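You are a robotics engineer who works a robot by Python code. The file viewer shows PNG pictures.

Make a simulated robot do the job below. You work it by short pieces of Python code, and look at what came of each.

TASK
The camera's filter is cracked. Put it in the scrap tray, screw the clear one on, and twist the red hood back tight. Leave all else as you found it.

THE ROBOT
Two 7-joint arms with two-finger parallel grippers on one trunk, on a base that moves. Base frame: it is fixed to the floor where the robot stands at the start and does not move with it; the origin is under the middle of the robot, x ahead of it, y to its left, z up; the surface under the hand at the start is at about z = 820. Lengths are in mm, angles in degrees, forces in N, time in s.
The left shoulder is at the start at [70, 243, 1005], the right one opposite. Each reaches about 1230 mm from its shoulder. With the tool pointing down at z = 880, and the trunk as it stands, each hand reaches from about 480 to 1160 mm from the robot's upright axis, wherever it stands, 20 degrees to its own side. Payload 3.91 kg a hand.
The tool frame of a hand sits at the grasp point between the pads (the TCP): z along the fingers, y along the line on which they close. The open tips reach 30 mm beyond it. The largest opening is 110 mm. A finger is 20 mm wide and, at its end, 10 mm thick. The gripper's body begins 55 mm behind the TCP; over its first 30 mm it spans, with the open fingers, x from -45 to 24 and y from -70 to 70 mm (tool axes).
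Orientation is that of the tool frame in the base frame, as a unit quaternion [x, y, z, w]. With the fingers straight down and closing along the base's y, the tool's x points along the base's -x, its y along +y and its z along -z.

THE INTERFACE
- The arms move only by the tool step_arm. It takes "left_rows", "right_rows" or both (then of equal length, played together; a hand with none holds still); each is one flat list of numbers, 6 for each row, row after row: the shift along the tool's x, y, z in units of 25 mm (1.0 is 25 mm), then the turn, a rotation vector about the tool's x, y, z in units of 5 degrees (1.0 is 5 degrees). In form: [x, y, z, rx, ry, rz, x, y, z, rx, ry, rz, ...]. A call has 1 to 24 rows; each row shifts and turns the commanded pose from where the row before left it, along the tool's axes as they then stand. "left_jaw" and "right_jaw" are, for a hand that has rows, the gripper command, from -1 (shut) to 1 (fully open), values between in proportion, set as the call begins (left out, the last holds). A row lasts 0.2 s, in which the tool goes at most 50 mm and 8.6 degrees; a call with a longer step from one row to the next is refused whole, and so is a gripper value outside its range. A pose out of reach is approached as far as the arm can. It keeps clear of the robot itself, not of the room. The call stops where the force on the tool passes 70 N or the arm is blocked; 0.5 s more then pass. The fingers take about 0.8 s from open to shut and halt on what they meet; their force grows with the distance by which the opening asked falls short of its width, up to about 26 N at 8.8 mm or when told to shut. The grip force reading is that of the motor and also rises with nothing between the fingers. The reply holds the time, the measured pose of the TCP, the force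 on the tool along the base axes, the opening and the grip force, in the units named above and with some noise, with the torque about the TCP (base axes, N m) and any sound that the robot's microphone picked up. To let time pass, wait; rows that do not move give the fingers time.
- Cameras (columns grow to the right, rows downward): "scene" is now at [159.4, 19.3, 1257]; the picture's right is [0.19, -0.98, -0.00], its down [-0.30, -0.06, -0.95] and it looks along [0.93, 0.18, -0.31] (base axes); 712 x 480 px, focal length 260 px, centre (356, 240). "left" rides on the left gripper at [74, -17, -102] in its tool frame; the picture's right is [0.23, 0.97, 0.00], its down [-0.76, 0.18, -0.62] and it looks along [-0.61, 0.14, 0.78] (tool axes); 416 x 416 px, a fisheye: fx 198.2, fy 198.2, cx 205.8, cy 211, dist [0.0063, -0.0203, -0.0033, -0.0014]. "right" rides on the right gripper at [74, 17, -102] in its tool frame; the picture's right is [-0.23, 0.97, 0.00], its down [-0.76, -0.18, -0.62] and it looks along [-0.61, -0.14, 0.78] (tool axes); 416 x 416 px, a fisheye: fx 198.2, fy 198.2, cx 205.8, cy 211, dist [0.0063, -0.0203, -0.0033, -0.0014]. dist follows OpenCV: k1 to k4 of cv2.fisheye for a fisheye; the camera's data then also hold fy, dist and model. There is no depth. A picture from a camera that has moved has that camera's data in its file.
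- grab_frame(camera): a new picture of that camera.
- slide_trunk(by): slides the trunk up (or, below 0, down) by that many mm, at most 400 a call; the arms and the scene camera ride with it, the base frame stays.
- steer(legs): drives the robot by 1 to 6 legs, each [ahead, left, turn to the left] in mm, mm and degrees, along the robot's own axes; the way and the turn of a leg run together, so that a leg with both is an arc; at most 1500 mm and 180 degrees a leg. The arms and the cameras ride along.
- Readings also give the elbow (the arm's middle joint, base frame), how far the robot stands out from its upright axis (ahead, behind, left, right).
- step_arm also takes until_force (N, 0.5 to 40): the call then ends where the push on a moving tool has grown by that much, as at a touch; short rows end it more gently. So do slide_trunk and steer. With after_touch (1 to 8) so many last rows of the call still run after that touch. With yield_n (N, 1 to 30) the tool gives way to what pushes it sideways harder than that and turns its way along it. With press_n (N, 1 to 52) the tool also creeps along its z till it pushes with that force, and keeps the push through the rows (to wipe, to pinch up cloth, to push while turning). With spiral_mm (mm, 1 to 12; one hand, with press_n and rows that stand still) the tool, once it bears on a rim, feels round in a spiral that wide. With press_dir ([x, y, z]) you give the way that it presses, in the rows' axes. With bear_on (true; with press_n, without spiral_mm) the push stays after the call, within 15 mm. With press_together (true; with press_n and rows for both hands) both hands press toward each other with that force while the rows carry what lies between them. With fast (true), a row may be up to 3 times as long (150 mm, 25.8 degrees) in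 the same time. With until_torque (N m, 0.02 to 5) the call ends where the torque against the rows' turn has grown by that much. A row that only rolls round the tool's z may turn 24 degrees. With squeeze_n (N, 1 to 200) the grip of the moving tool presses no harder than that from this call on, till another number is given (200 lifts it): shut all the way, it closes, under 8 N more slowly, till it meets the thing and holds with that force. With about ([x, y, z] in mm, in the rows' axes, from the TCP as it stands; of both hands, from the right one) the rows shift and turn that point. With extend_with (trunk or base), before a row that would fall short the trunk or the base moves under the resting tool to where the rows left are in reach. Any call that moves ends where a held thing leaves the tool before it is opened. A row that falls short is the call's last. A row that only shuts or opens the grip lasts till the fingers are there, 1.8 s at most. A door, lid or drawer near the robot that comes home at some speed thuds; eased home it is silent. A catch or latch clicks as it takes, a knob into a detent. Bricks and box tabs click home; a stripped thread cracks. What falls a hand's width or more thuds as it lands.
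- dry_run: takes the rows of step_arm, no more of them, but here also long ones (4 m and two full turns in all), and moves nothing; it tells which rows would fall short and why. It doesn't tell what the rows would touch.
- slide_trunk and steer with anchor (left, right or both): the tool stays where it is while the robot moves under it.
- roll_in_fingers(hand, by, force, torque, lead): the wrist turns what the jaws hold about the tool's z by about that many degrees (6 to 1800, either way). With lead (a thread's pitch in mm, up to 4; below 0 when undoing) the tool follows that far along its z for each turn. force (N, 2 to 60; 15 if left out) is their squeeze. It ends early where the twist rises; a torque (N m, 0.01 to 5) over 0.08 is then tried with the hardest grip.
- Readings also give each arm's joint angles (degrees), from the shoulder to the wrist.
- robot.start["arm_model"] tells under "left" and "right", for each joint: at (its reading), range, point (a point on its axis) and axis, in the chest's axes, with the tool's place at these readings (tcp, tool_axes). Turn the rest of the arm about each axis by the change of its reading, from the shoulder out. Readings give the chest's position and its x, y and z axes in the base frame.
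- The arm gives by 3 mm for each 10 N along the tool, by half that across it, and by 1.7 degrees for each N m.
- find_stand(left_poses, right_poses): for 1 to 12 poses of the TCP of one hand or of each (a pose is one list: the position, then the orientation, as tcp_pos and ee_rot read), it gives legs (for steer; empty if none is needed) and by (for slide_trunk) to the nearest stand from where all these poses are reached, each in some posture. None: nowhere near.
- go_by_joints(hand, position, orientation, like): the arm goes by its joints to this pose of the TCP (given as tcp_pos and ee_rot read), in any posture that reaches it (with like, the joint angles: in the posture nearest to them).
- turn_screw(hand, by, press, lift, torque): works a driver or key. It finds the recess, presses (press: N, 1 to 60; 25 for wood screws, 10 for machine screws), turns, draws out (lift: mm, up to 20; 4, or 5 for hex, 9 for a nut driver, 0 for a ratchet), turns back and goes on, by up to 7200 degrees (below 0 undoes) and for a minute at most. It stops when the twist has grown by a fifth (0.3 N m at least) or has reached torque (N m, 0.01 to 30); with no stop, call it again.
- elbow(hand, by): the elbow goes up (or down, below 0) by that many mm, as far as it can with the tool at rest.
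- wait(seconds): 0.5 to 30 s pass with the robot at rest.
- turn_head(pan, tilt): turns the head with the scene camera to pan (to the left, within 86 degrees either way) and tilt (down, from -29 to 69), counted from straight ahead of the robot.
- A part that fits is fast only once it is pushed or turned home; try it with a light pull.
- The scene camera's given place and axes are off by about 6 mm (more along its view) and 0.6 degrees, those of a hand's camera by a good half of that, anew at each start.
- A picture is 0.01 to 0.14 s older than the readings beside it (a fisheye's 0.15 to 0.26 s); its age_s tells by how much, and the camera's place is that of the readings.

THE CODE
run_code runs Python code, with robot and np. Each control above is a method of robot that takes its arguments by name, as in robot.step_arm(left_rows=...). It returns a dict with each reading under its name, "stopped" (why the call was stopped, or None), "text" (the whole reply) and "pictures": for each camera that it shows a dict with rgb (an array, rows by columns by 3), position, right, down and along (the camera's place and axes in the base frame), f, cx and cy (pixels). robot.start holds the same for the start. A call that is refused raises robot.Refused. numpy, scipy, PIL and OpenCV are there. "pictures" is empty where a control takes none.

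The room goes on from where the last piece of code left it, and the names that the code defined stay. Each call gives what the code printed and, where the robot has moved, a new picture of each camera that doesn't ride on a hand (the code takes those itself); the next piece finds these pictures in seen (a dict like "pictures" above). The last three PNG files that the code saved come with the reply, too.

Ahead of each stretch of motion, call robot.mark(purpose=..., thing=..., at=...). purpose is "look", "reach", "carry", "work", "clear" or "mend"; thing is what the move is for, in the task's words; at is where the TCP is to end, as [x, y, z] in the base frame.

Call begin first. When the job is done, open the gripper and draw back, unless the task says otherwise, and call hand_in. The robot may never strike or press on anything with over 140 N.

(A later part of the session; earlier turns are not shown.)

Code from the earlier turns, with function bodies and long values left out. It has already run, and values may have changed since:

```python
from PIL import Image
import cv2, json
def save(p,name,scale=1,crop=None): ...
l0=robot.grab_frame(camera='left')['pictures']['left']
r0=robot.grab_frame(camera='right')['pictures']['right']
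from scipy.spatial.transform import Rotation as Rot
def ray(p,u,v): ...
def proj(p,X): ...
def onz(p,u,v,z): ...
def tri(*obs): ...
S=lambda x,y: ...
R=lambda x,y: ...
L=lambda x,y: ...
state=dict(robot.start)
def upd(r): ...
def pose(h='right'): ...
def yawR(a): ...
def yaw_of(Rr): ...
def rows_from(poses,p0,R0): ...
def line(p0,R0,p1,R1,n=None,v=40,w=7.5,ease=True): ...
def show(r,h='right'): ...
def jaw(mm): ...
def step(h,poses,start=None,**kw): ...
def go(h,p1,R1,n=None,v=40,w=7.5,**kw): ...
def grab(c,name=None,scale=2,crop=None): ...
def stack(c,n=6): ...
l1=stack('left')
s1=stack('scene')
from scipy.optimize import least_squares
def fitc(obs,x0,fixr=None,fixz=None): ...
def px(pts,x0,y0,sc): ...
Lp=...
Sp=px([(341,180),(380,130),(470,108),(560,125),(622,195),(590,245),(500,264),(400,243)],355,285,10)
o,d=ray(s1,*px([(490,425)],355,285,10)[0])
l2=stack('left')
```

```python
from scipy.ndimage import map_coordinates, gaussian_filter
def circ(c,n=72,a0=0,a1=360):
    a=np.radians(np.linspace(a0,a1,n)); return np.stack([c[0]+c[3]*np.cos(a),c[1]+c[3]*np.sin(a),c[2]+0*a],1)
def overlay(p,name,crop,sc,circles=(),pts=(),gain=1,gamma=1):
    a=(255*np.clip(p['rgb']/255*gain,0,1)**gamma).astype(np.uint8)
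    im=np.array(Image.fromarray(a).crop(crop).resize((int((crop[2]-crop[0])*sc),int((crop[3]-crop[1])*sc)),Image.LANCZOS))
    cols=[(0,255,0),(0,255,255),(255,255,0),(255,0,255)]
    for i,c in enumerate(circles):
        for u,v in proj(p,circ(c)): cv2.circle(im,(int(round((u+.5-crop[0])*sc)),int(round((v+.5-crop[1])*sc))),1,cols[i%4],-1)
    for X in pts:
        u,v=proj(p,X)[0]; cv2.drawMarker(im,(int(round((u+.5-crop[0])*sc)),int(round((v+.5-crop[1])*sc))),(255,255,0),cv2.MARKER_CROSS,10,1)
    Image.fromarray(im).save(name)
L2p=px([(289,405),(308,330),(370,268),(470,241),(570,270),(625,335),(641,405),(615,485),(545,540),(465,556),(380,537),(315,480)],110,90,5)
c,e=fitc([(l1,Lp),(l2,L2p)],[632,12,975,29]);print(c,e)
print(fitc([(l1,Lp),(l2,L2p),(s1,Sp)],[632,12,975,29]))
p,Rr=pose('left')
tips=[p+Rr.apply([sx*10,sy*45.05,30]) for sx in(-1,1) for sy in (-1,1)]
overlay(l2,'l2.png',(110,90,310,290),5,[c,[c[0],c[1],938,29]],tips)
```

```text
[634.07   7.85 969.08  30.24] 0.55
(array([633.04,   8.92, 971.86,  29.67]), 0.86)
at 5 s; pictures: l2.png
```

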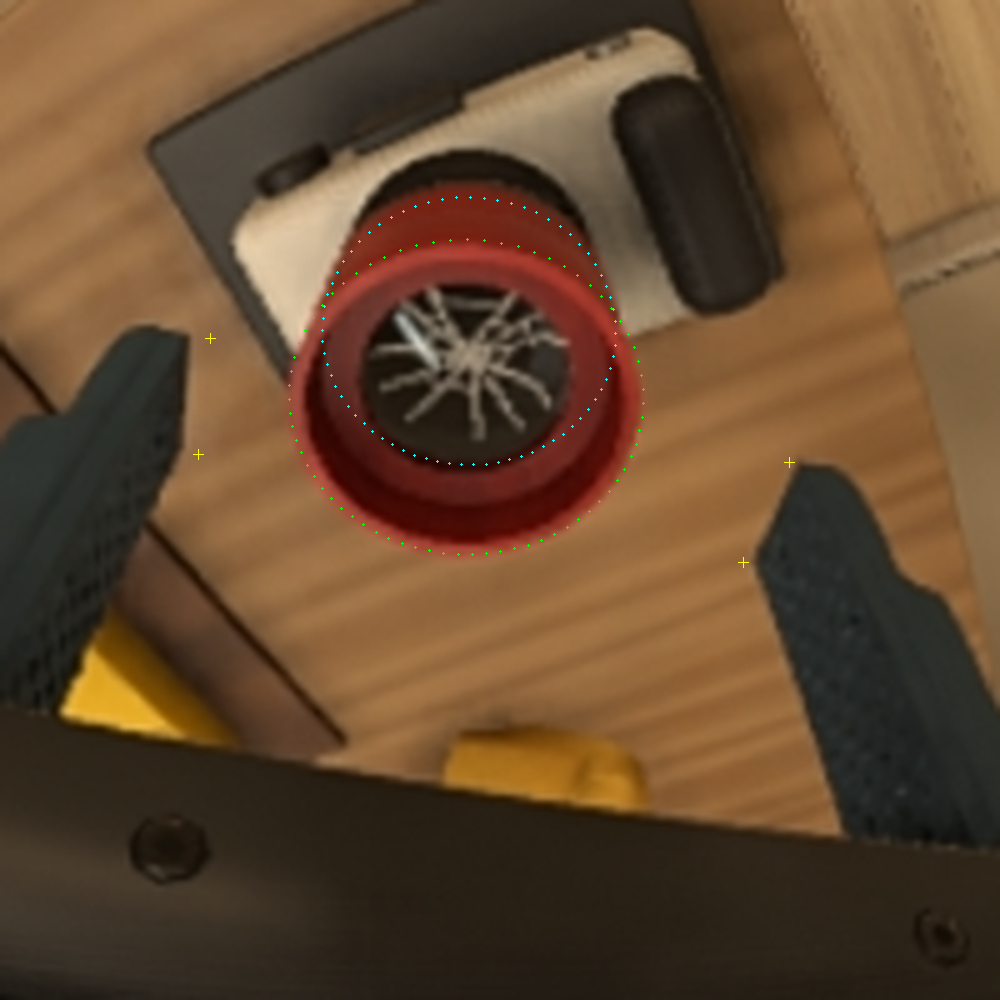

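```python
def tile(items,name,sc,gain=1.6,gamma=0.7):
    ims=[]
    for p,crop in items:
        a=(255*np.clip(p['rgb']/255*gain,0,1)**gamma).astype(np.uint8)
        ims.append(np.array(Image.fromarray(a).crop(crop).resize(((crop[2]-crop[0])*sc,(crop[3]-crop[1])*sc),Image.BICUBIC)))
    Image.fromarray(np.hstack(ims)).save(name)
tile([(l2,(95,145,165,245)),(l2,(250,170,320,270))],'a.png',10)
tile([(l0,(75,145,145,245)),(l0,(265,170,335,270))],'b.png',10)
```

```text
at 5 s; pictures: a.png, b.png
```

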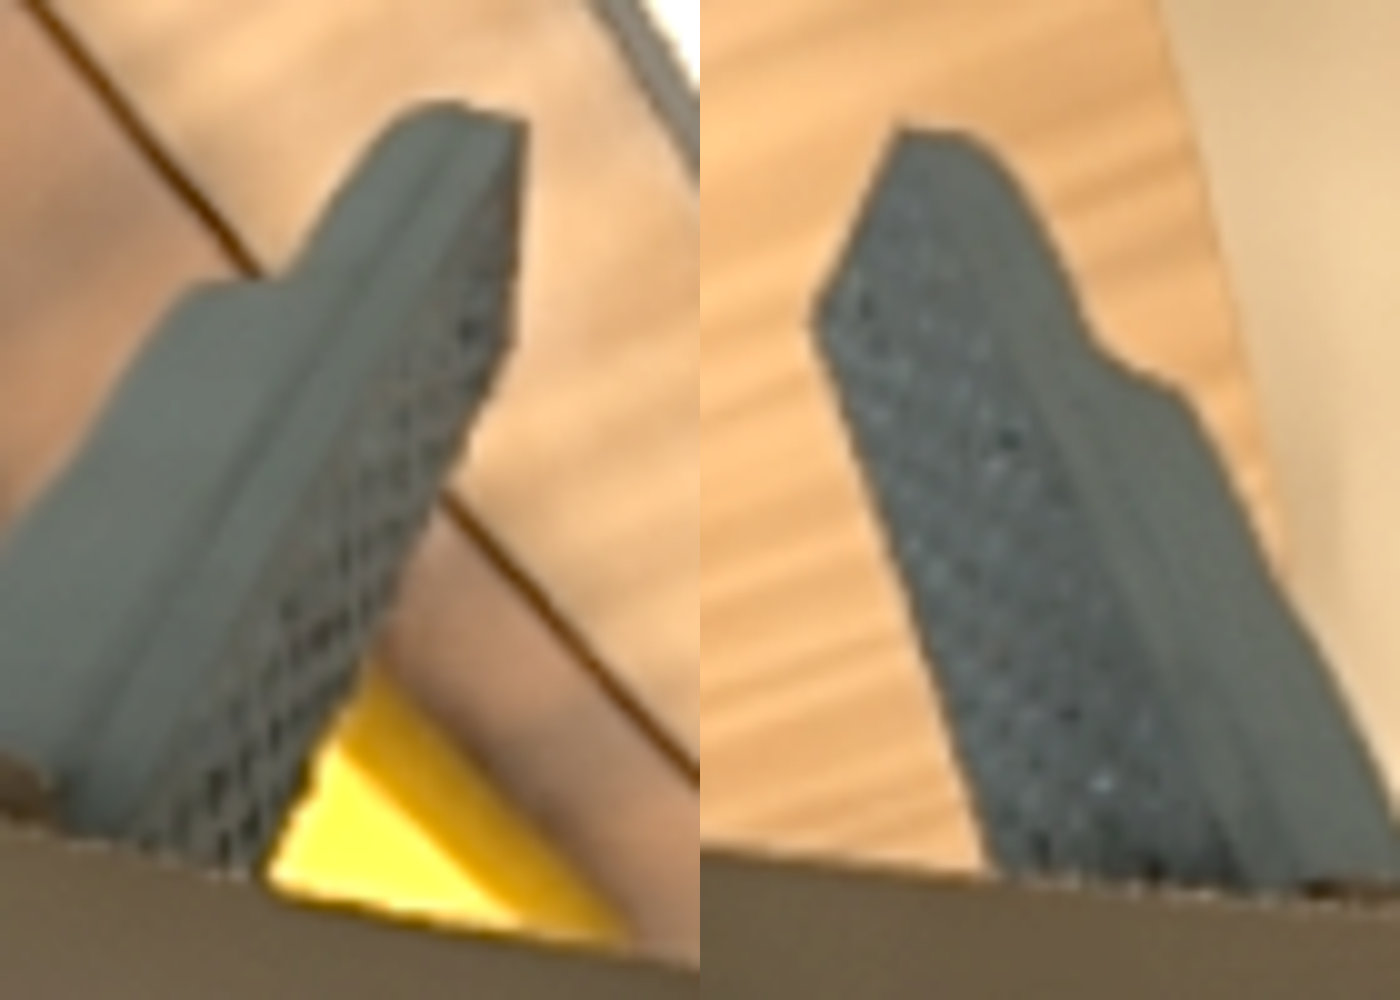

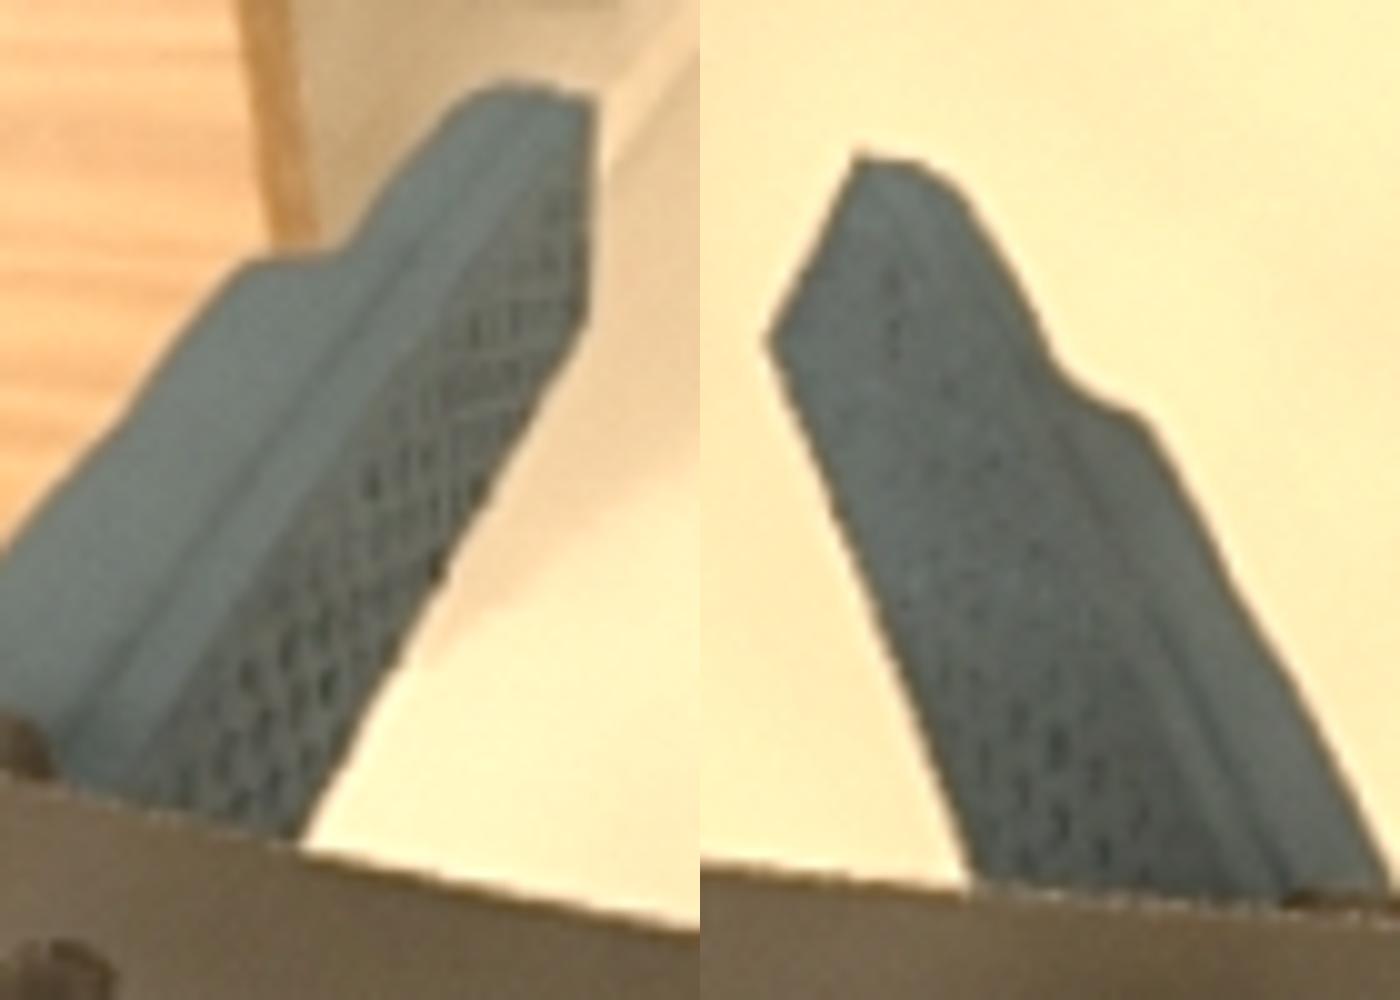

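```python
def camtool(p,pos,Rr):
    M=np.stack([p['right'],p['down'],p['along']],1)
    return Rr.inv().apply(np.array(p['position'])-pos),Rr.inv().as_matrix()@M
cL,ML=camtool(l0,np.array(robot.start['left_tcp_pos']),Rot.from_quat(robot.start['left_ee_rot']))
cR,MR=camtool(r0,np.array(robot.start['right_tcp_pos']),Rot.from_quat(robot.start['right_ee_rot']))
print(cL,ML,camtool(l2,*pose('left')))
def orth(M):
    U,_,V=np.linalg.svd(M); return U@V
NOM={'left':(cL,orth(ML)),'right':(cR,orth(MR))}
def fix(p,x):
    # x: shift in camera axes (mm), turn in camera axes (deg)
    M=orth(np.stack([p['right'],p['down'],p['along']],1)); q=dict(p)
    q['position']=np.array(p['position'])+M@x[:3]
    M2=M@Rot.from_rotvec(np.radians(x[3:6])).as_matrix()
    q['right'],q['down'],q['along']=M2.T; return q
def toolcam(h,base):
    c,M=NOM[h]; q=dict(base); q['position']=c; q['right'],q['down'],q['along']=M.T; return q
tipobs=[(90.1,-1,1,px([(528,120)],95,145,10)[0]),(90.1,-1,-1,px([(516,345)],95,145,10)[0]),(90.1,1,1,px([(200,124)],250,170,10)[0]),(90.1,1,-1,px([(112,320)],250,170,10)[0]),
(109.9,-1,1,px([(598,100)],75,145,10)[0]),(109.9,-1,-1,px([(588,322)],75,145,10)[0]),(109.9,1,1,px([(155,152)],265,170,10)[0]),(109.9,1,-1,px([(65,342)],265,170,10)[0])]
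edgeobs=[(90.1,-1,px([(265,875)],95,145,10)[0]),(90.1,1,px([(292,875)],250,170,10)[0]),(109.9,-1,px([(300,845)],75,145,10)[0]),(109.9,1,px([(272,880)],265,170,10)[0])]
def fres(x,h='left',tipobs=tipobs,edgeobs=edgeobs):
    q=fix(toolcam(h,l0),x[:6]); d,hw,tz=x[6:9]; out=[]
    for w,sy,sx,uv in tipobs: out+=list((proj(q,[sx*hw,sy*(w/2+d),tz])[0]-uv)/0.3)
    for w,sy,uv in edgeobs:
        o,dd=ray(q,*uv); P=o+dd*(-hw-o[0])/dd[0]; out.append((P[1]-sy*(w/2+d))/0.3)
    return out
def tot(x): return np.array(fres(x)+list(x[:3]/3)+list(x[3:6]/0.35)+[x[6]/1.5,(x[7]-10)/0.5,(x[8]-30)/1.0])
s=least_squares(tot,np.array([0,0,0,0,0,0,0,10,30.])); print(s.x,s.fun)
xL=s.x[:6]; print('shift in tool',NOM['left'][1]@xL[:3])
print(fitc([(fix(l1,xL),Lp),(fix(l2,xL),L2p)],[632,12,975,29]))
```

```text
[  74.07  -17.75 -102.85] [[ 0.23 -0.76 -0.61]
 [ 0.97  0.18  0.14]
 [ 0.   -0.62  0.78]] (array([  72.23,  -18.87, -101.31]), array([[ 0.23, -0.76, -0.61],
       [ 0.97,  0.18,  0.14],
       [ 0.  , -0.62,  0.78]]))
[-0.65  0.1   4.26 -0.06 -0.19  0.06  1.77  9.57 29.64] [ 0.4  -0.14 -1.61 -0.05 -0.2   0.28 -0.71 -0.55  0.67 -0.22  0.67  0.72  0.87  0.37 -0.25 -0.3   0.09 -0.65  0.04  0.44 -0.22  0.03  1.42 -0.18 -0.56  0.19
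  1.18 -0.85 -0.36]
shift in tool [-2.81 -0.01  3.27]
(array([636.72,   5.45, 964.94,  30.45]), 0.57)
at 5 s; pictures: none, as the robot has not moved
```

```python
for i in range(6):
    r=robot.grab_frame(camera='left'); p=r['pictures']['left']
    if i==0: print(r['text'], list(r))
    print(p['position'],np.round(p['along'],4).tolist(),r.get('left_tcp_pos'),r.get('left_ee_rot'))
print(state['left_tcp_pos'],state['left_ee_rot'])
def cam2tcp(p,h):
    c,M=NOM[h]; W=orth(np.stack([p['right'],p['down'],p['along']],1)); Rm=W@M.T
    cc=np.array([74,-17 if h=='left' else 17,-102.])
    return np.array(p['position'])-Rm@cc,Rot.from_matrix(Rm)
for p in (l0,l1,l2):
    a,b=cam2tcp(p,'left'); print(a,yaw_of(b),np.round(b.apply([0,0,1]),4).tolist())
```

```text
taken ['stopped', 'text', 'taken', 'pictures']
[ 563.9   39.8 1119.8] [0.5762, -0.2365, -0.7824] None None
[ 563.9   39.8 1119.8] [0.5762, -0.2365, -0.7824] None None
[ 563.9   39.8 1119.8] [0.5762, -0.2365, -0.7824] None None
[ 563.9   39.8 1119.8] [0.5762, -0.2365, -0.7824] None None
[ 563.9   39.8 1119.8] [0.5762, -0.2365, -0.7824] None None
[ 563.9   39.8 1119.8] [0.5762, -0.2365, -0.7824] None None
[633.7, 13.3, 1018.5] [0.303, 0.953, -0.001, 0.0]
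[ 759.83  381.25 1137.75] -0.11459163542044411 [-0.002, 0.0, -1.0]
[ 666.98  104.06 1044.78] -24.69456049900326 [-0.0006, 0.0052, -1.0]
[ 633.82   10.8  1017.63] -35.214493846694616 [-0.0033, -0.0021, -1.0]
at 5 s; pictures: none, as the robot has not moved
```

```python
NOM={'left':(np.array([74,-17,-102.]),NOM['left'][1]),'right':(np.array([74,17,-102.]),NOM['right'][1])}
# axes from the symmetric mount
print(np.round(NOM['left'][1],4).tolist(),np.round(NOM['right'][1],4).tolist())
Msym=orth((NOM['left'][1]+np.diag([1,-1,1])@NOM['right'][1]@np.diag([-1,1,1]))/2)
cz=np.hypot(74,17); ca,sa=74/cz,17/cz
NOM={'left':(NOM['left'][0],Msym),'right':(NOM['right'][0],np.diag([1,-1,1])@Msym@np.diag([-1,1,1]))}
s=least_squares(tot,np.array([0,0,0,0,0,0,0,10,30.])); print(s.x,np.abs(s.fun).max()); CAL={'left':s.x[:6],'right':np.zeros(6)}
def at(p,h,pos,Rr,x=None):
    c,M=NOM[h]; q=dict(p); q['position']=np.array(pos)+Rr.apply(c); q['right'],q['down'],q['along']=(Rr.as_matrix()@M).T
    return fix(q,CAL[h] if x is None else x)
P1=np.array([667.1,104.4,1045.3]); R1=Rot.from_rotvec([0.005,0,0])*yawR(-24.7)
P2=np.array([633.75,12.05,1017.9]); R2=Rot.from_rotvec([-0.002,0.002,0])*yawR(-35.2)
print(R1.apply([0,0,1])*100,R2.apply([0,0,1])*100)
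print(fitc([(at(l1,'left',P1,R1),Lp),(at(l2,'left',P2,R2),L2p)],[632,12,975,29]))
for r_ in (28.5,29,29.5,30,30.5): print(fitc([(at(l2,'left',P2,R2),L2p)],[632,12,975,29],fixr=r_),fitc([(at(l1,'left',P1,R1),Lp)],[632,12,975,29],fixr=r_),fitc([(s1,Sp)],[632,12,975,29],fixr=r_))
```

```text
[[0.2281, -0.7602, -0.6083], [0.9736, 0.1785, 0.1419], [0.0007, -0.6246, 0.7809]] [[-0.2274, -0.7625, -0.6057], [0.9738, -0.1776, -0.1421], [0.0008, -0.6222, 0.7829]]
[-1.35  0.45  3.74 -0.12 -0.22  0.03  1.69  9.56 29.71] 1.5745110995043397
[   0.     0.5 -100. ] [  -0.2   -0.2 -100. ]
(array([635.56,   6.48, 967.86,  30.03]), 0.34)
(array([632.29,   7.96, 975.35,  28.5 ]), 0.24) (array([633.12,  12.04, 976.43,  28.5 ]), 0.23) (array([631.9 ,  12.24, 974.11,  28.5 ]), 0.3)
(array([633.46,   7.42, 972.86,  29.  ]), 0.24) (array([633.79,  10.19, 973.48,  29.  ]), 0.23) (array([640.19,  12.14, 969.15,  29.  ]), 0.3)
(array([634.63,   6.88, 970.37,  29.5 ]), 0.24) (array([634.46,   8.34, 970.52,  29.5 ]), 0.23) (array([648.47,  12.05, 964.18,  29.5 ]), 0.3)
(array([635.8 ,   6.34, 967.87,  30.  ]), 0.24) (array([635.12,   6.49, 967.57,  30.  ]), 0.23) (array([656.76,  11.96, 959.22,  30.  ]), 0.3)
(array([636.96,   5.8 , 965.38,  30.5 ]), 0.24) (array([635.79,   4.64, 964.62,  30.5 ]), 0.23) (array([665.05,  11.87, 954.25,  30.5 ]), 0.3)
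at 5 s; pictures: none, as the robot has not moved
```

```python
q=at(l2,'left',P2,R2)
for z in (925,928,931,934): P=onz(q,*px([(470,183)],110,90,5)[0],z); print(z,np.hypot(P[0]-635.8,P[1]-6.3))
CMD={'left':(np.array([633.75,12.05,1017.9]),yawR(-35.2)),'right':(np.array([775.9,-286.6,1157.1]),yawR(0))}
def step(h,poses,**kw):
    p0,R0=CMD[h]
    r=robot.step_arm(**{h+'_rows':rows_from(poses,p0,R0)},**kw); upd(r); show(r,h)
    CMD[h]=pose(h) if r['stopped'] else poses[-1]
    return r
def go(h,p1,R1,n=None,v=40,w=7.5,**kw):
    p0,R0=CMD[h]; return step(h,line(p0,R0,p1,R1,n=n,v=v,w=w),**kw)
robot.mark(purpose='reach',thing='red hood',at=[635.6,6.4,969])
p0,R0=CMD['left']
ps=[(np.array(p),yawR(-35.2)) for p in ([634.5,9.5,1013],[635.4,7,1003],[635.6,6.4,990],[635.6,6.4,978],[635.6,6.4,971],[635.6,6.4,969])]
step('left',ps,left_jaw=jaw(74))
l3=stack('left',3); save(l3,'l3.png',5,(110,110,310,310))
```

```text
925 28.920443759652322
928 29.674119217783595
931 30.427851908273535
934 31.181637680804634
t 6.5 stopped None | pos [632.9   7.7 970.1] yaw -35.3 z-axis [-0.003, -0.001, -1.0] F [0.2, -0.6, -0.3] T [-0.01, 0.0, -0.01] open 74.0 gf 0.2 q [105.2, 32.3, -88.9, 115.2, 105.1, -92.6, 48.1]
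   > left joints allow a turn about the tool's z of: [220.0, -130.0]
at 7 s; pictures: scene, l3.png
```

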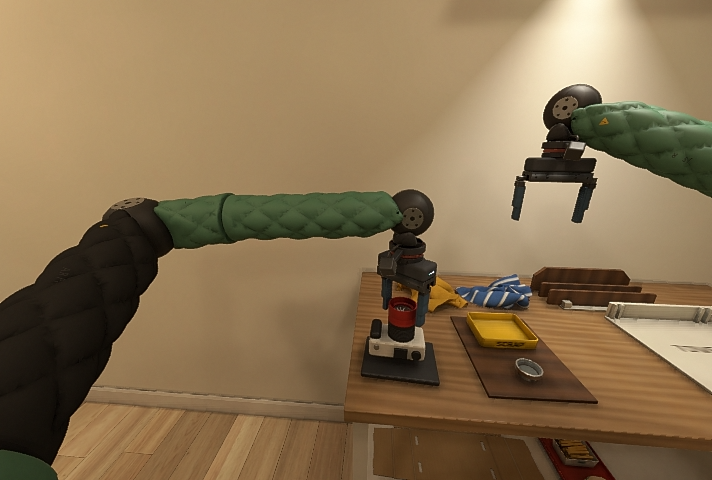

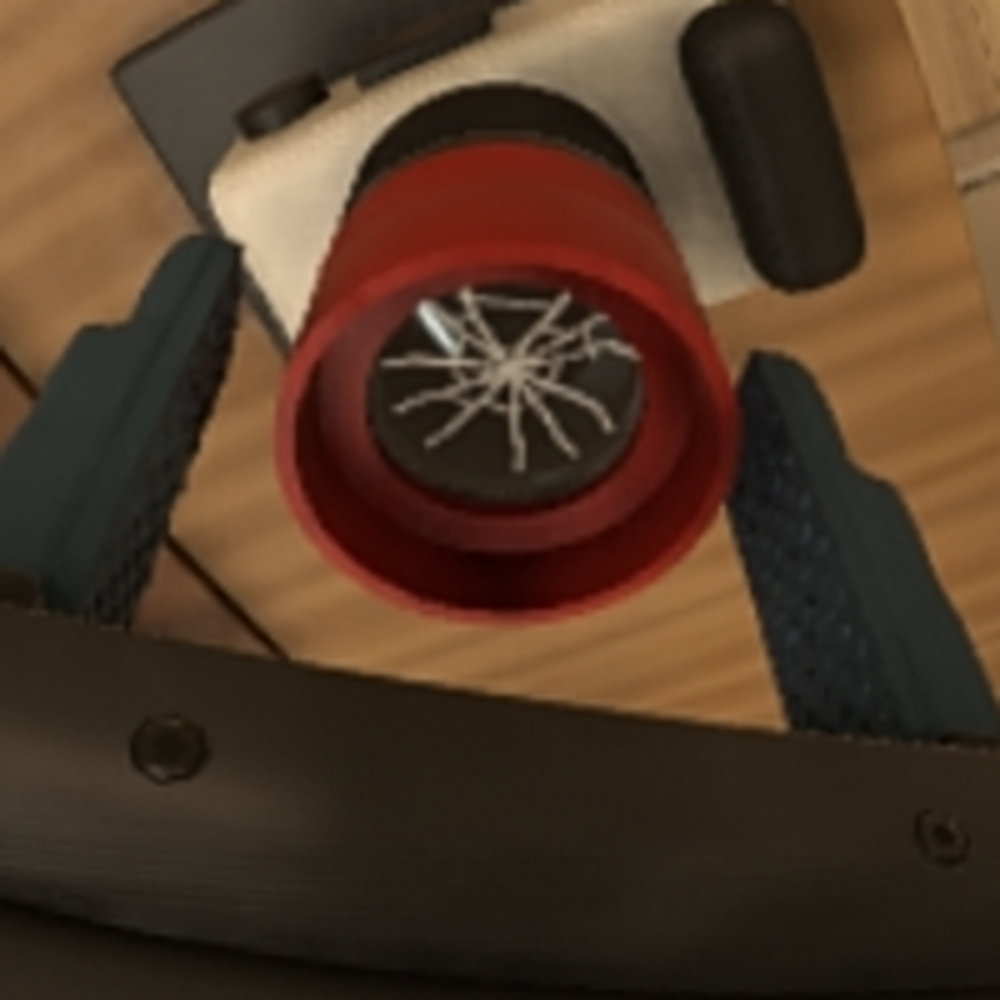

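```python
print(cam2tcp(l3,'left')[0])
L3p=px([(275,440),(287,370),(340,297),(420,255),(505,241),(600,256),(680,305),(730,375),(743,440),(715,530),(640,595),(505,626),(400,603),(315,540)],110,110,5)
P3=np.array([635.6,6.4,969]);R3=yawR(-35.2)
for r_ in (29,29.5,30,30.5): 
    c,e=fitc([(at(l3,'left',P3,R3),L3p)],[635,6,968,30],fixr=r_); print(c,e,R3.inv().apply(c[:3]-P3))
q=at(l3,'left',P3,R3)
tips=[P3+R3.apply([sx*9.56,sy*(37+1.69),29.7]) for sx in(-1,1) for sy in (-1,1)]
c,e=fitc([(q,L3p)],[635,6,968,30],fixr=30)
overlay(q,'l3.png',(110,110,310,310),5,[c,[c[0],c[1],c[2]-39,30]],tips,gain=1.4,gamma=0.8)
```

```text
[634.04   6.93 969.83]
[634.56   8.85 969.86  29.  ] 0.45 [ 2.26  1.41 -0.86]
[635.72   8.44 968.16  29.5 ] 0.45 [1.07 1.73 0.84]
[636.88   8.02 966.46  30.  ] 0.45 [-0.11  2.06  2.54]
[638.04   7.61 964.76  30.5 ] 0.45 [-1.3   2.39  4.24]
at 7 s; pictures: l3.png
```

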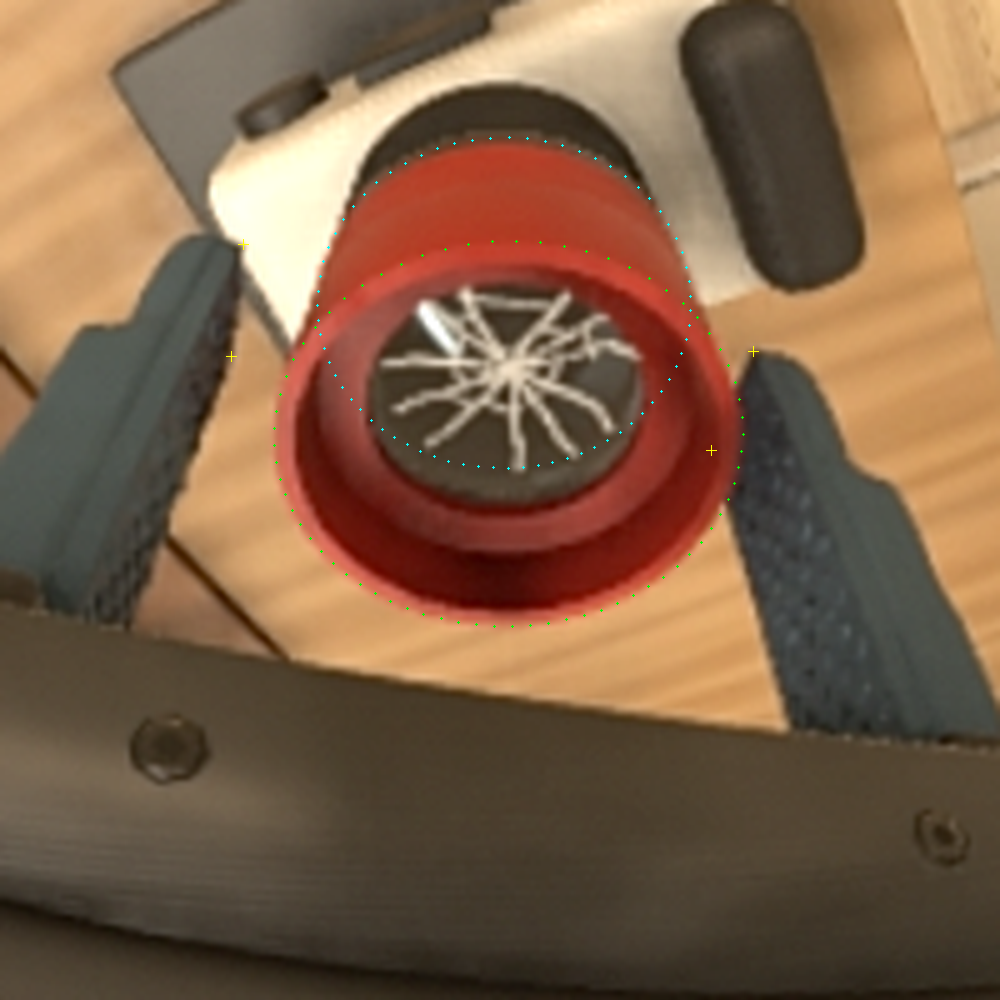

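```python
robot.mark(purpose='work',thing='red hood',at=[636.6,8,968.5])
P=np.array([636.7,8.0,968.5])
step('left',[(P,R3)]*5,left_jaw=-1)
l4=grab('left','l4.png',5,(110,110,310,310))
s4=grab('scene')
```

```text
t 7.8 stopped None | pos [636.    8.6 969.6] yaw -35.4 z-axis [-0.002, -0.008, -1.0] F [0.4, -0.5, 0.5] T [-0.02, -0.03, 0.03] open 57.7 gf 25.5 q [105.1, 32.5, -88.8, 115.2, 105.0, -92.4, 47.9]
   > left joints allow a turn about the tool's z of: [220.0, -130.0]
at 8 s; pictures: scene, l4.png
```

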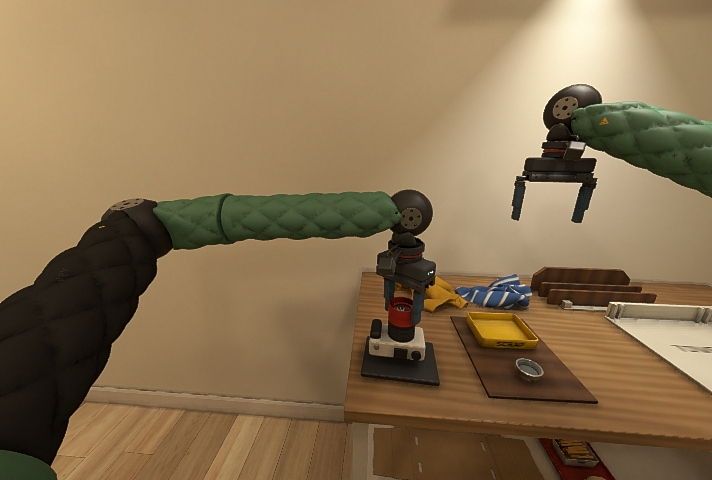

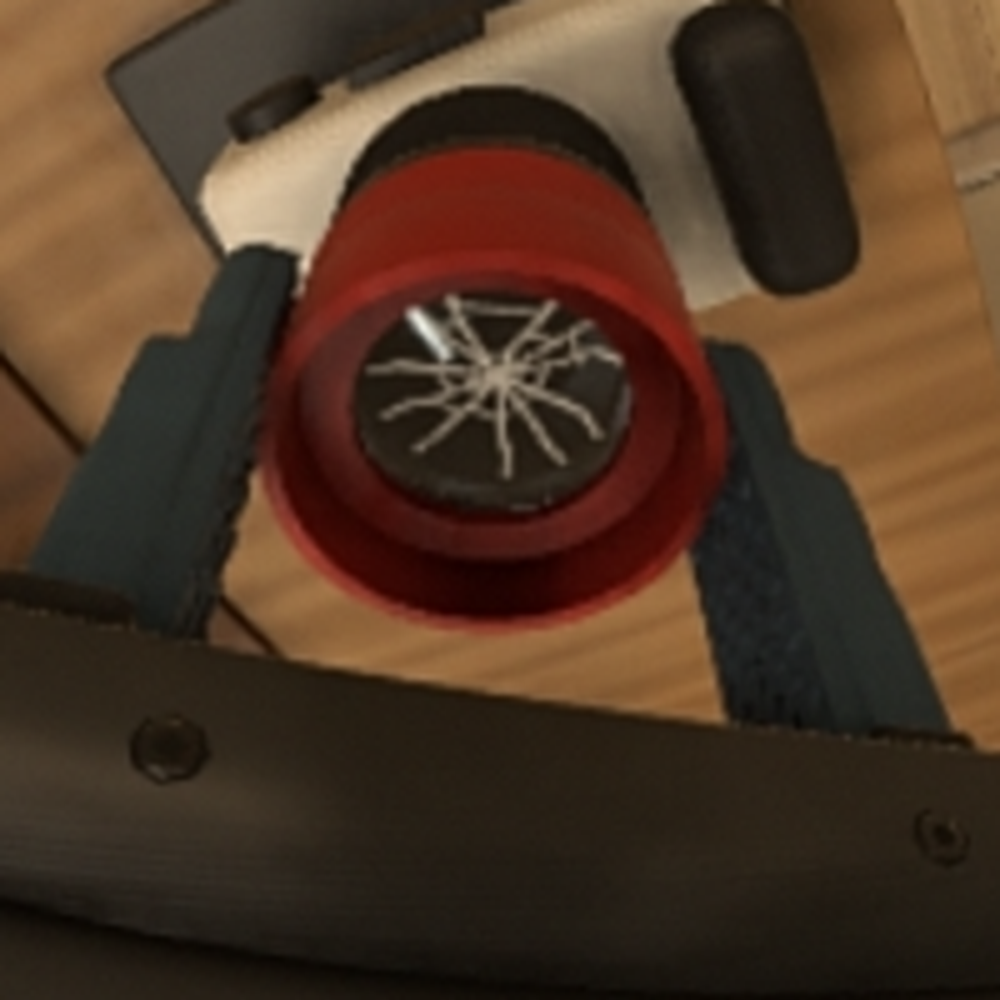

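```python
ps=[(P,yawR(-35.2+a)) for a in (2,5,9,14,18)]
step('left',ps,until_torque=1.0)
l5=grab('left','l5.png',3,(60,60,360,330))
s5=grab('scene'); tile([(s4,(355,285,455,395)),(s5,(355,285,455,395))],'a.png',7,1.2,0.9)
```

```text
t 9.2 stopped None | pos [635.9   8.3 969.8] yaw -17.5 z-axis [0.001, -0.008, -1.0] F [-0.6, 6.1, -0.3] T [-0.04, -0.04, -0.05] open 57.7 gf 25.2 q [106.9, 32.4, -90.6, 115.1, 105.9, -91.1, 65.4]
   > left joints allow a turn about the tool's z of: [240.0, -110.0]
at 9 s; pictures: scene, l5.png, a.png
```

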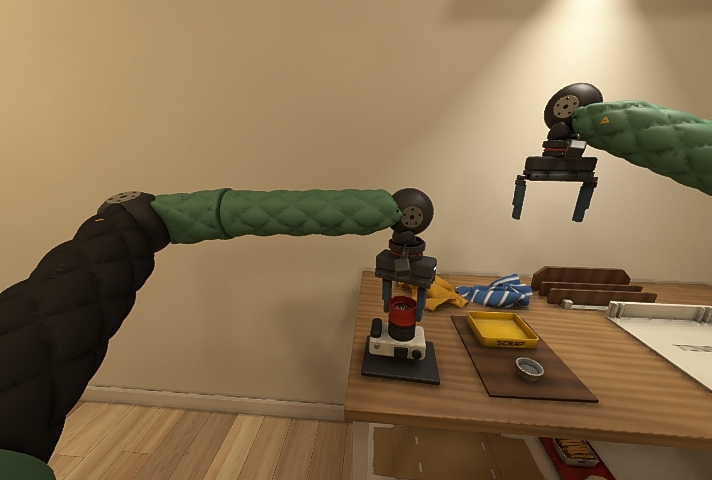

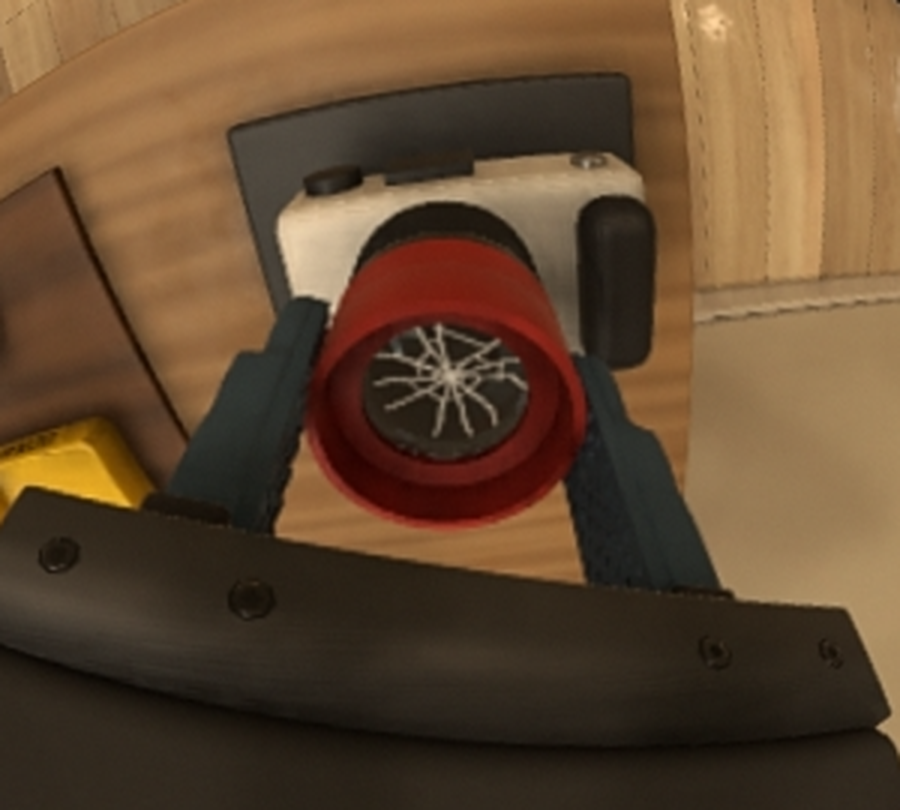

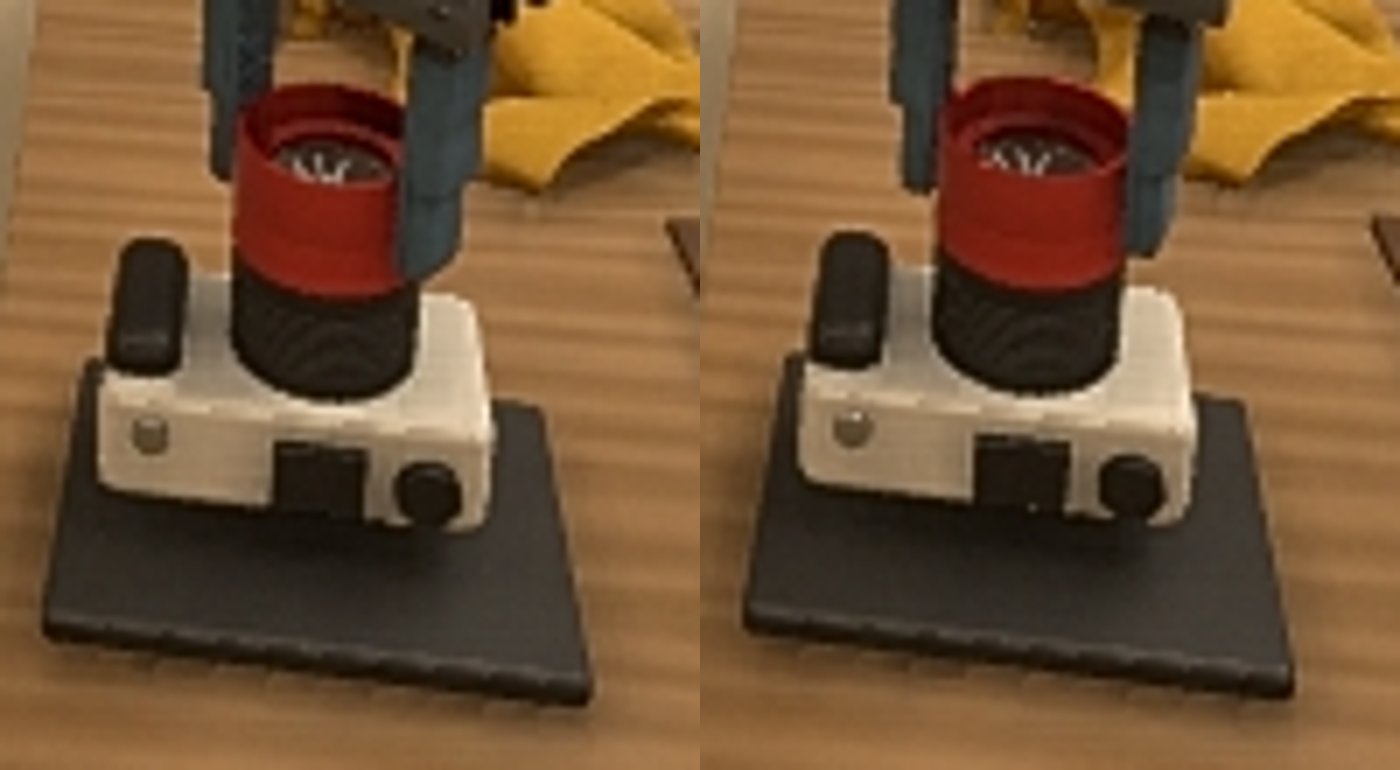

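```python
y0=-17.2
P=np.array([636.7,8.7,968.5])
ps=[(P+[0,0,0.006*a],yawR(y0+a)) for a in np.arange(8,73,8)]
step('left',ps,until_torque=0.25)
l6=grab('left','l6.png',3,(60,60,360,330))
s6=grab('scene'); tile([(s4,(355,285,455,395)),(s6,(355,285,455,395))],'a.png',7,1.2,0.9)
```

```text
t 11.4 stopped None | pos [635.6   6.9 969.8] yaw 54.9 z-axis [0.003, -0.005, -1.0] F [2.5, 1.3, 4.6] T [0.01, -0.2, 0.02] open 57.7 gf 26.0 q [112.8, 32.0, -97.2, 115.0, 109.0, -86.1, 136.2]
   > left joints allow a turn about the tool's z of: [310.0, -40.0]
at 11 s; pictures: scene, l6.png, a.png
```

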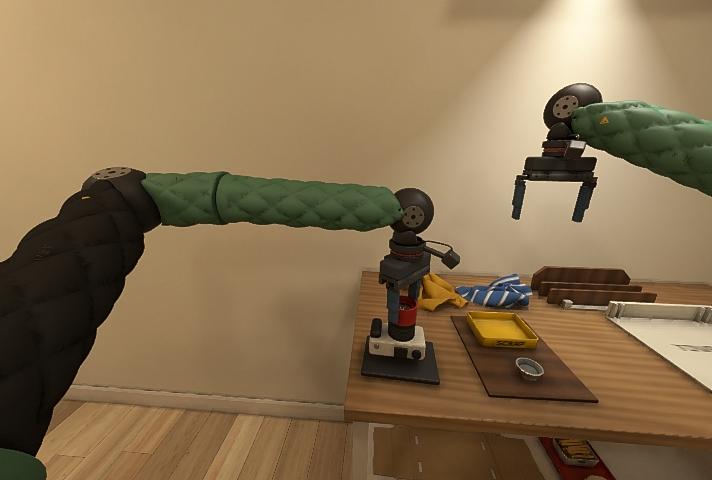

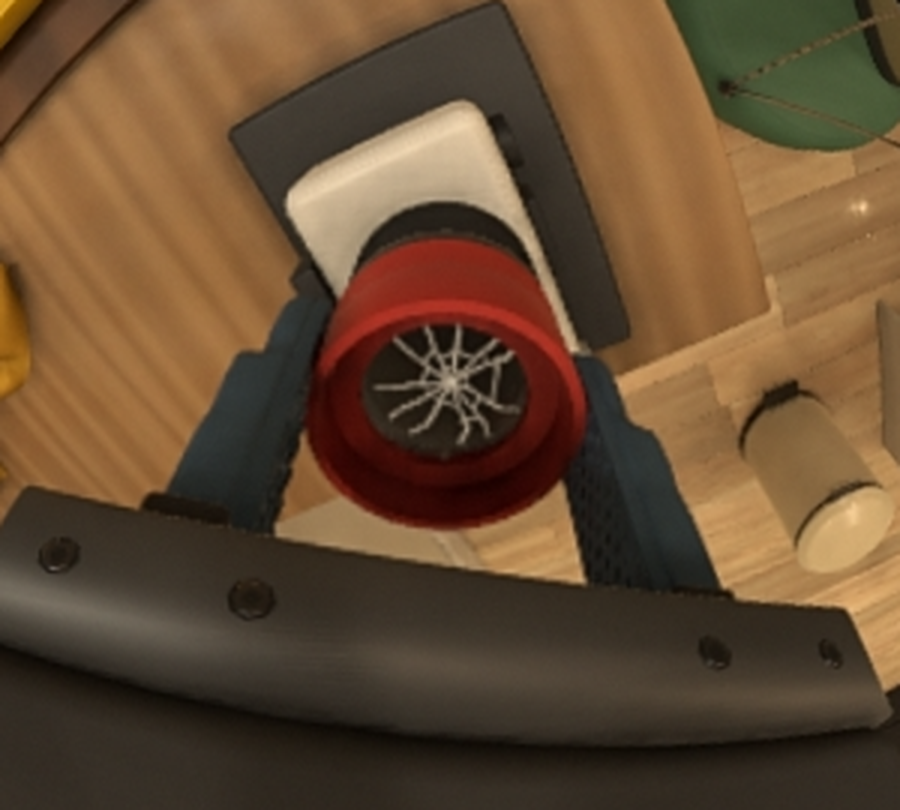

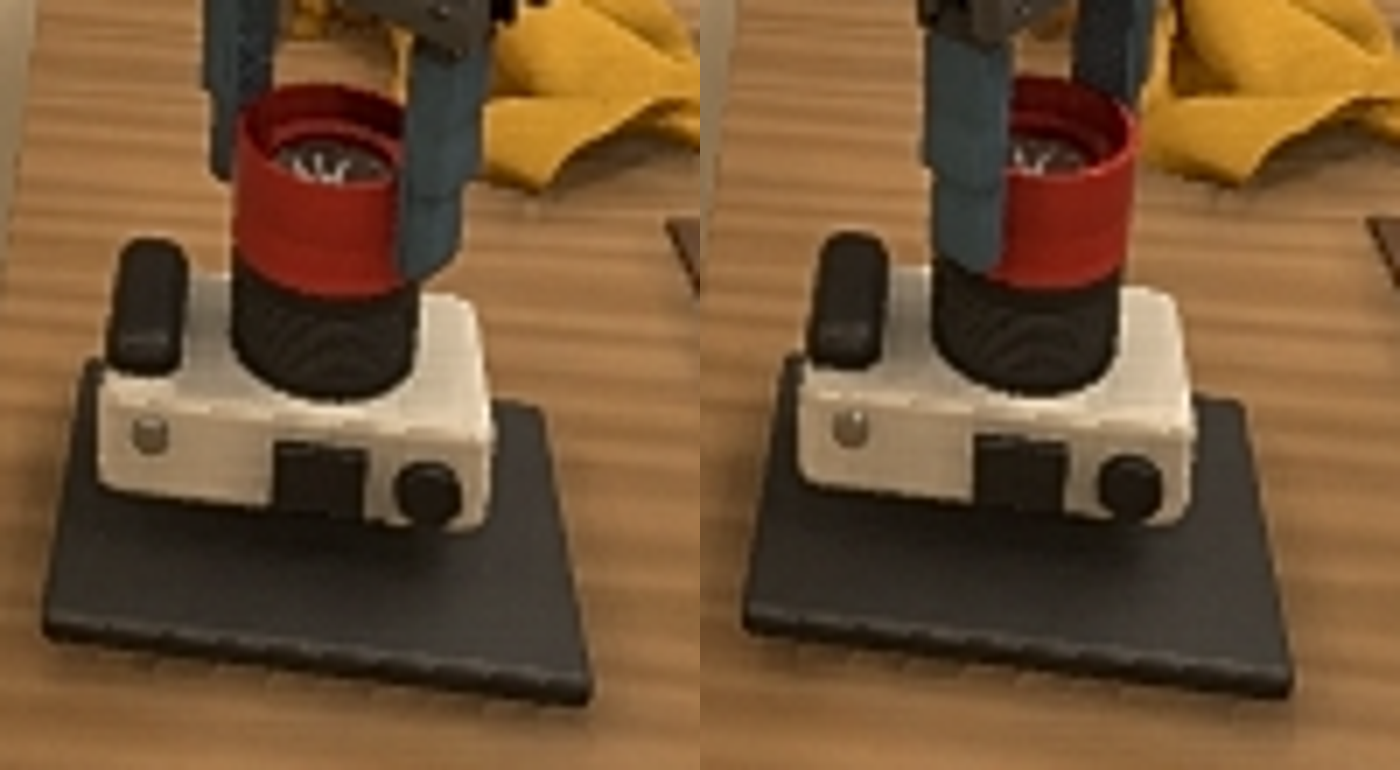

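```python
Pc,Rc=CMD['left']
ps=[(Pc+[0.3,0.2,dz],Rc) for dz in (1.5,3,4.5,6,7.5)]
step('left',ps,until_force=12)
l7=grab('left'); s7=grab('scene')
tile([(l6,(140,110,280,250)),(l7,(140,110,280,250))],'b.png',5,1.3,0.8)
tile([(s6,(355,285,455,395)),(s7,(355,285,455,395))],'a.png',7,1.2,0.9)
```

```text
t 12.9 stopped None | pos [636.4   7.7 977.7] yaw 54.7 z-axis [-0.004, -0.005, -1.0] F [-1.4, -0.8, -0.9] T [-0.01, 0.02, 0.0] open 57.7 gf 25.8 q [113.0, 32.0, -96.8, 114.7, 109.7, -86.7, 135.6]
   > left joints allow a turn about the tool's z of: [310.0, -40.0]
at 13 s; pictures: scene, b.png, a.png
```

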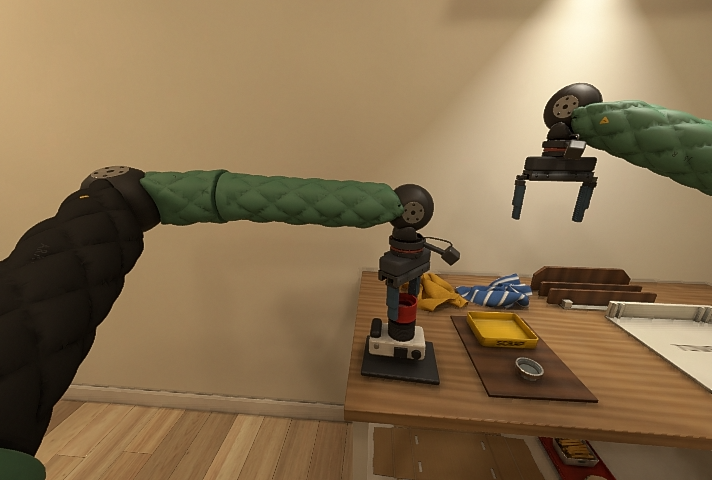

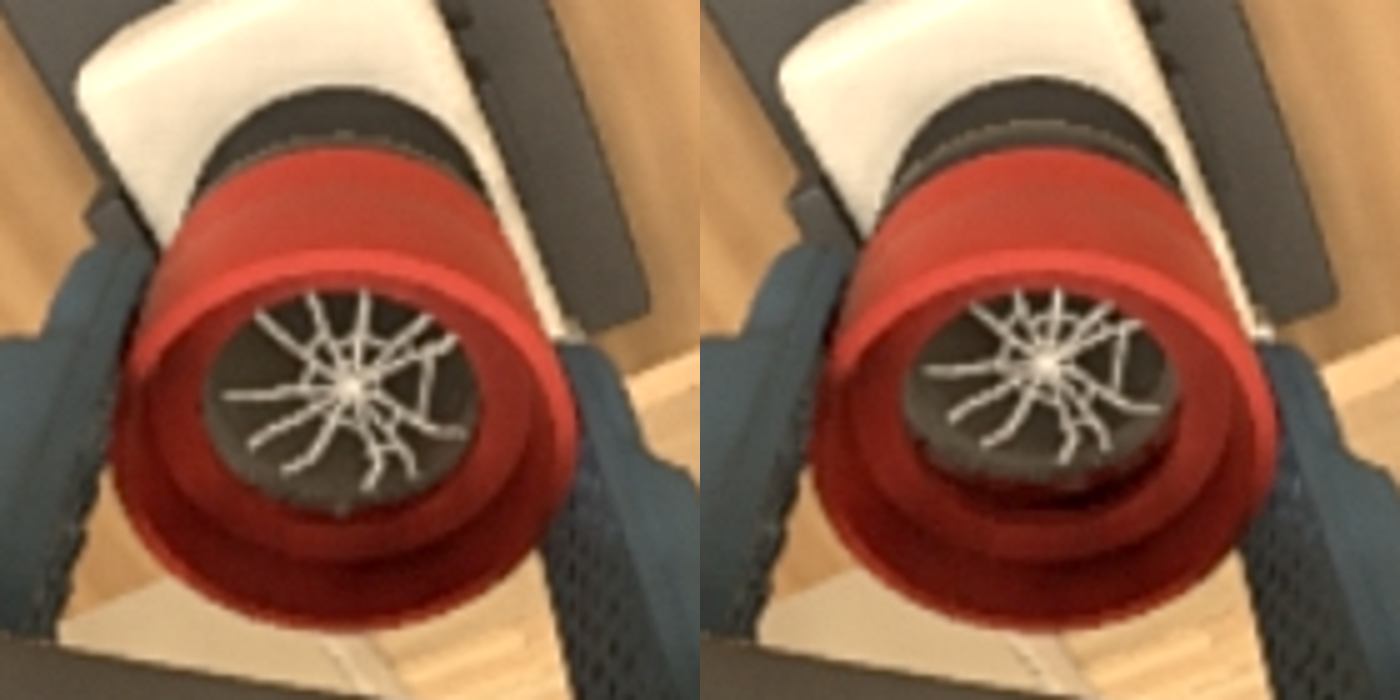

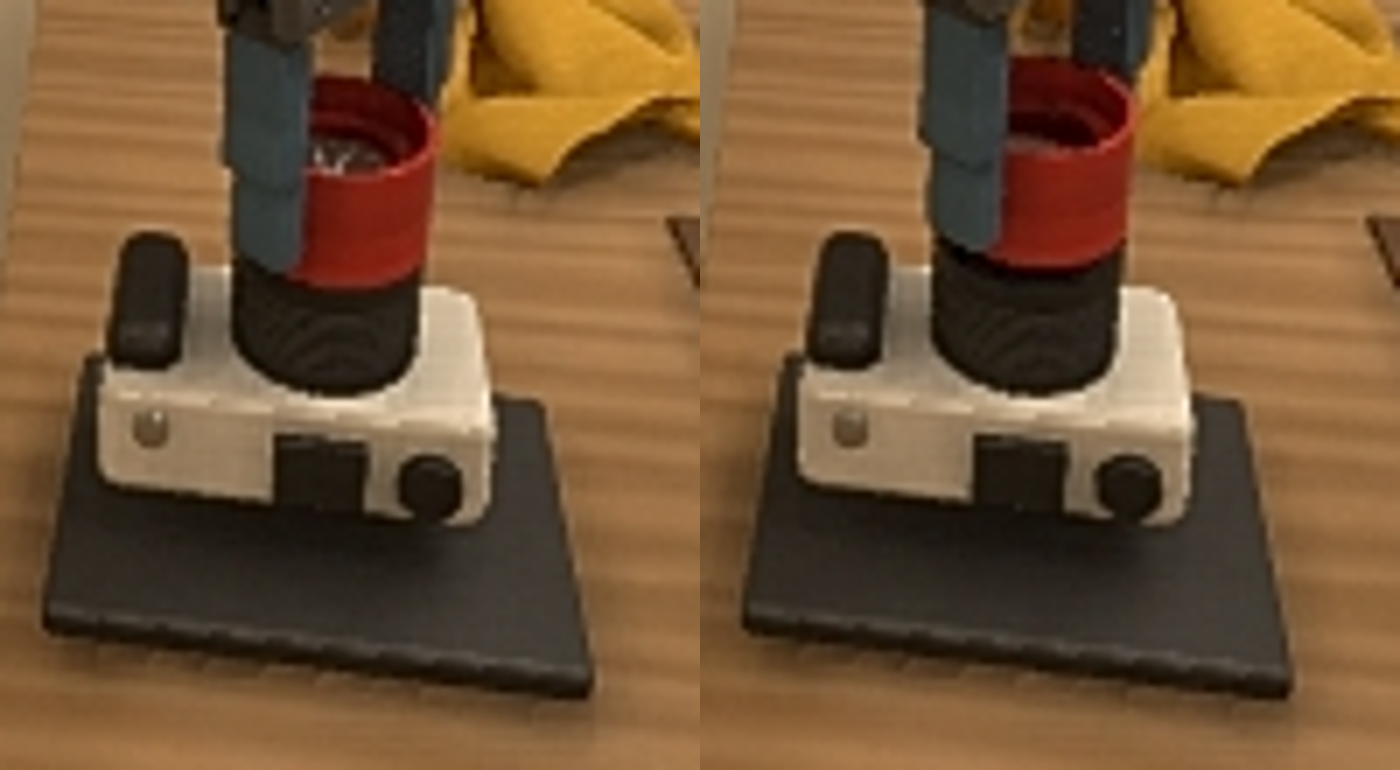

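```python
print(CMD['left'][0],yaw_of(CMD['left'][1]))
HOOD_XY=CMD['left'][0][:2].copy(); HOOD_R=CMD['left'][1]; HOOD_Z=968.9
robot.mark(purpose='carry',thing='red hood',at=[650,270,1040])
Pc,Rc=CMD['left']
ps=[(Pc+[0,0,dz],Rc) for dz in (5,14,26,40,50)]
step('left',ps)
l8=stack('left',3); s8=stack('scene',3)
tile([(l8,(130,90,290,250))],'b.png',6,1.5,0.7)
tile([(s8,(365,275,445,365))],'a.png',11,1.5,0.7)
```

```text
[637.     8.9  976.43] 54.800000000000004
t 14.6 stopped stopped in row 5 (left hand): the held thing left the tool; the commanded pose is now the measured one | pos [ 635.2    8.3 1026.6] yaw 54.5 z-axis [0.0, -0.004, -1.0] F [-0.3, 0.3, 0.7] T [0.02, -0.01, -0.04] open 0.0 gf 20.2 q [115.8, 31.9, -94.9, 112.8, 113.0, -89.4, 134.4]
   > left joints allow a turn about the tool's z of: [310.0, -40.0]
   > stopped in row 5 (left hand): the held thing left the tool; the commanded pose is now the measured one
at 15 s; pictures: scene, b.png, a.png
```

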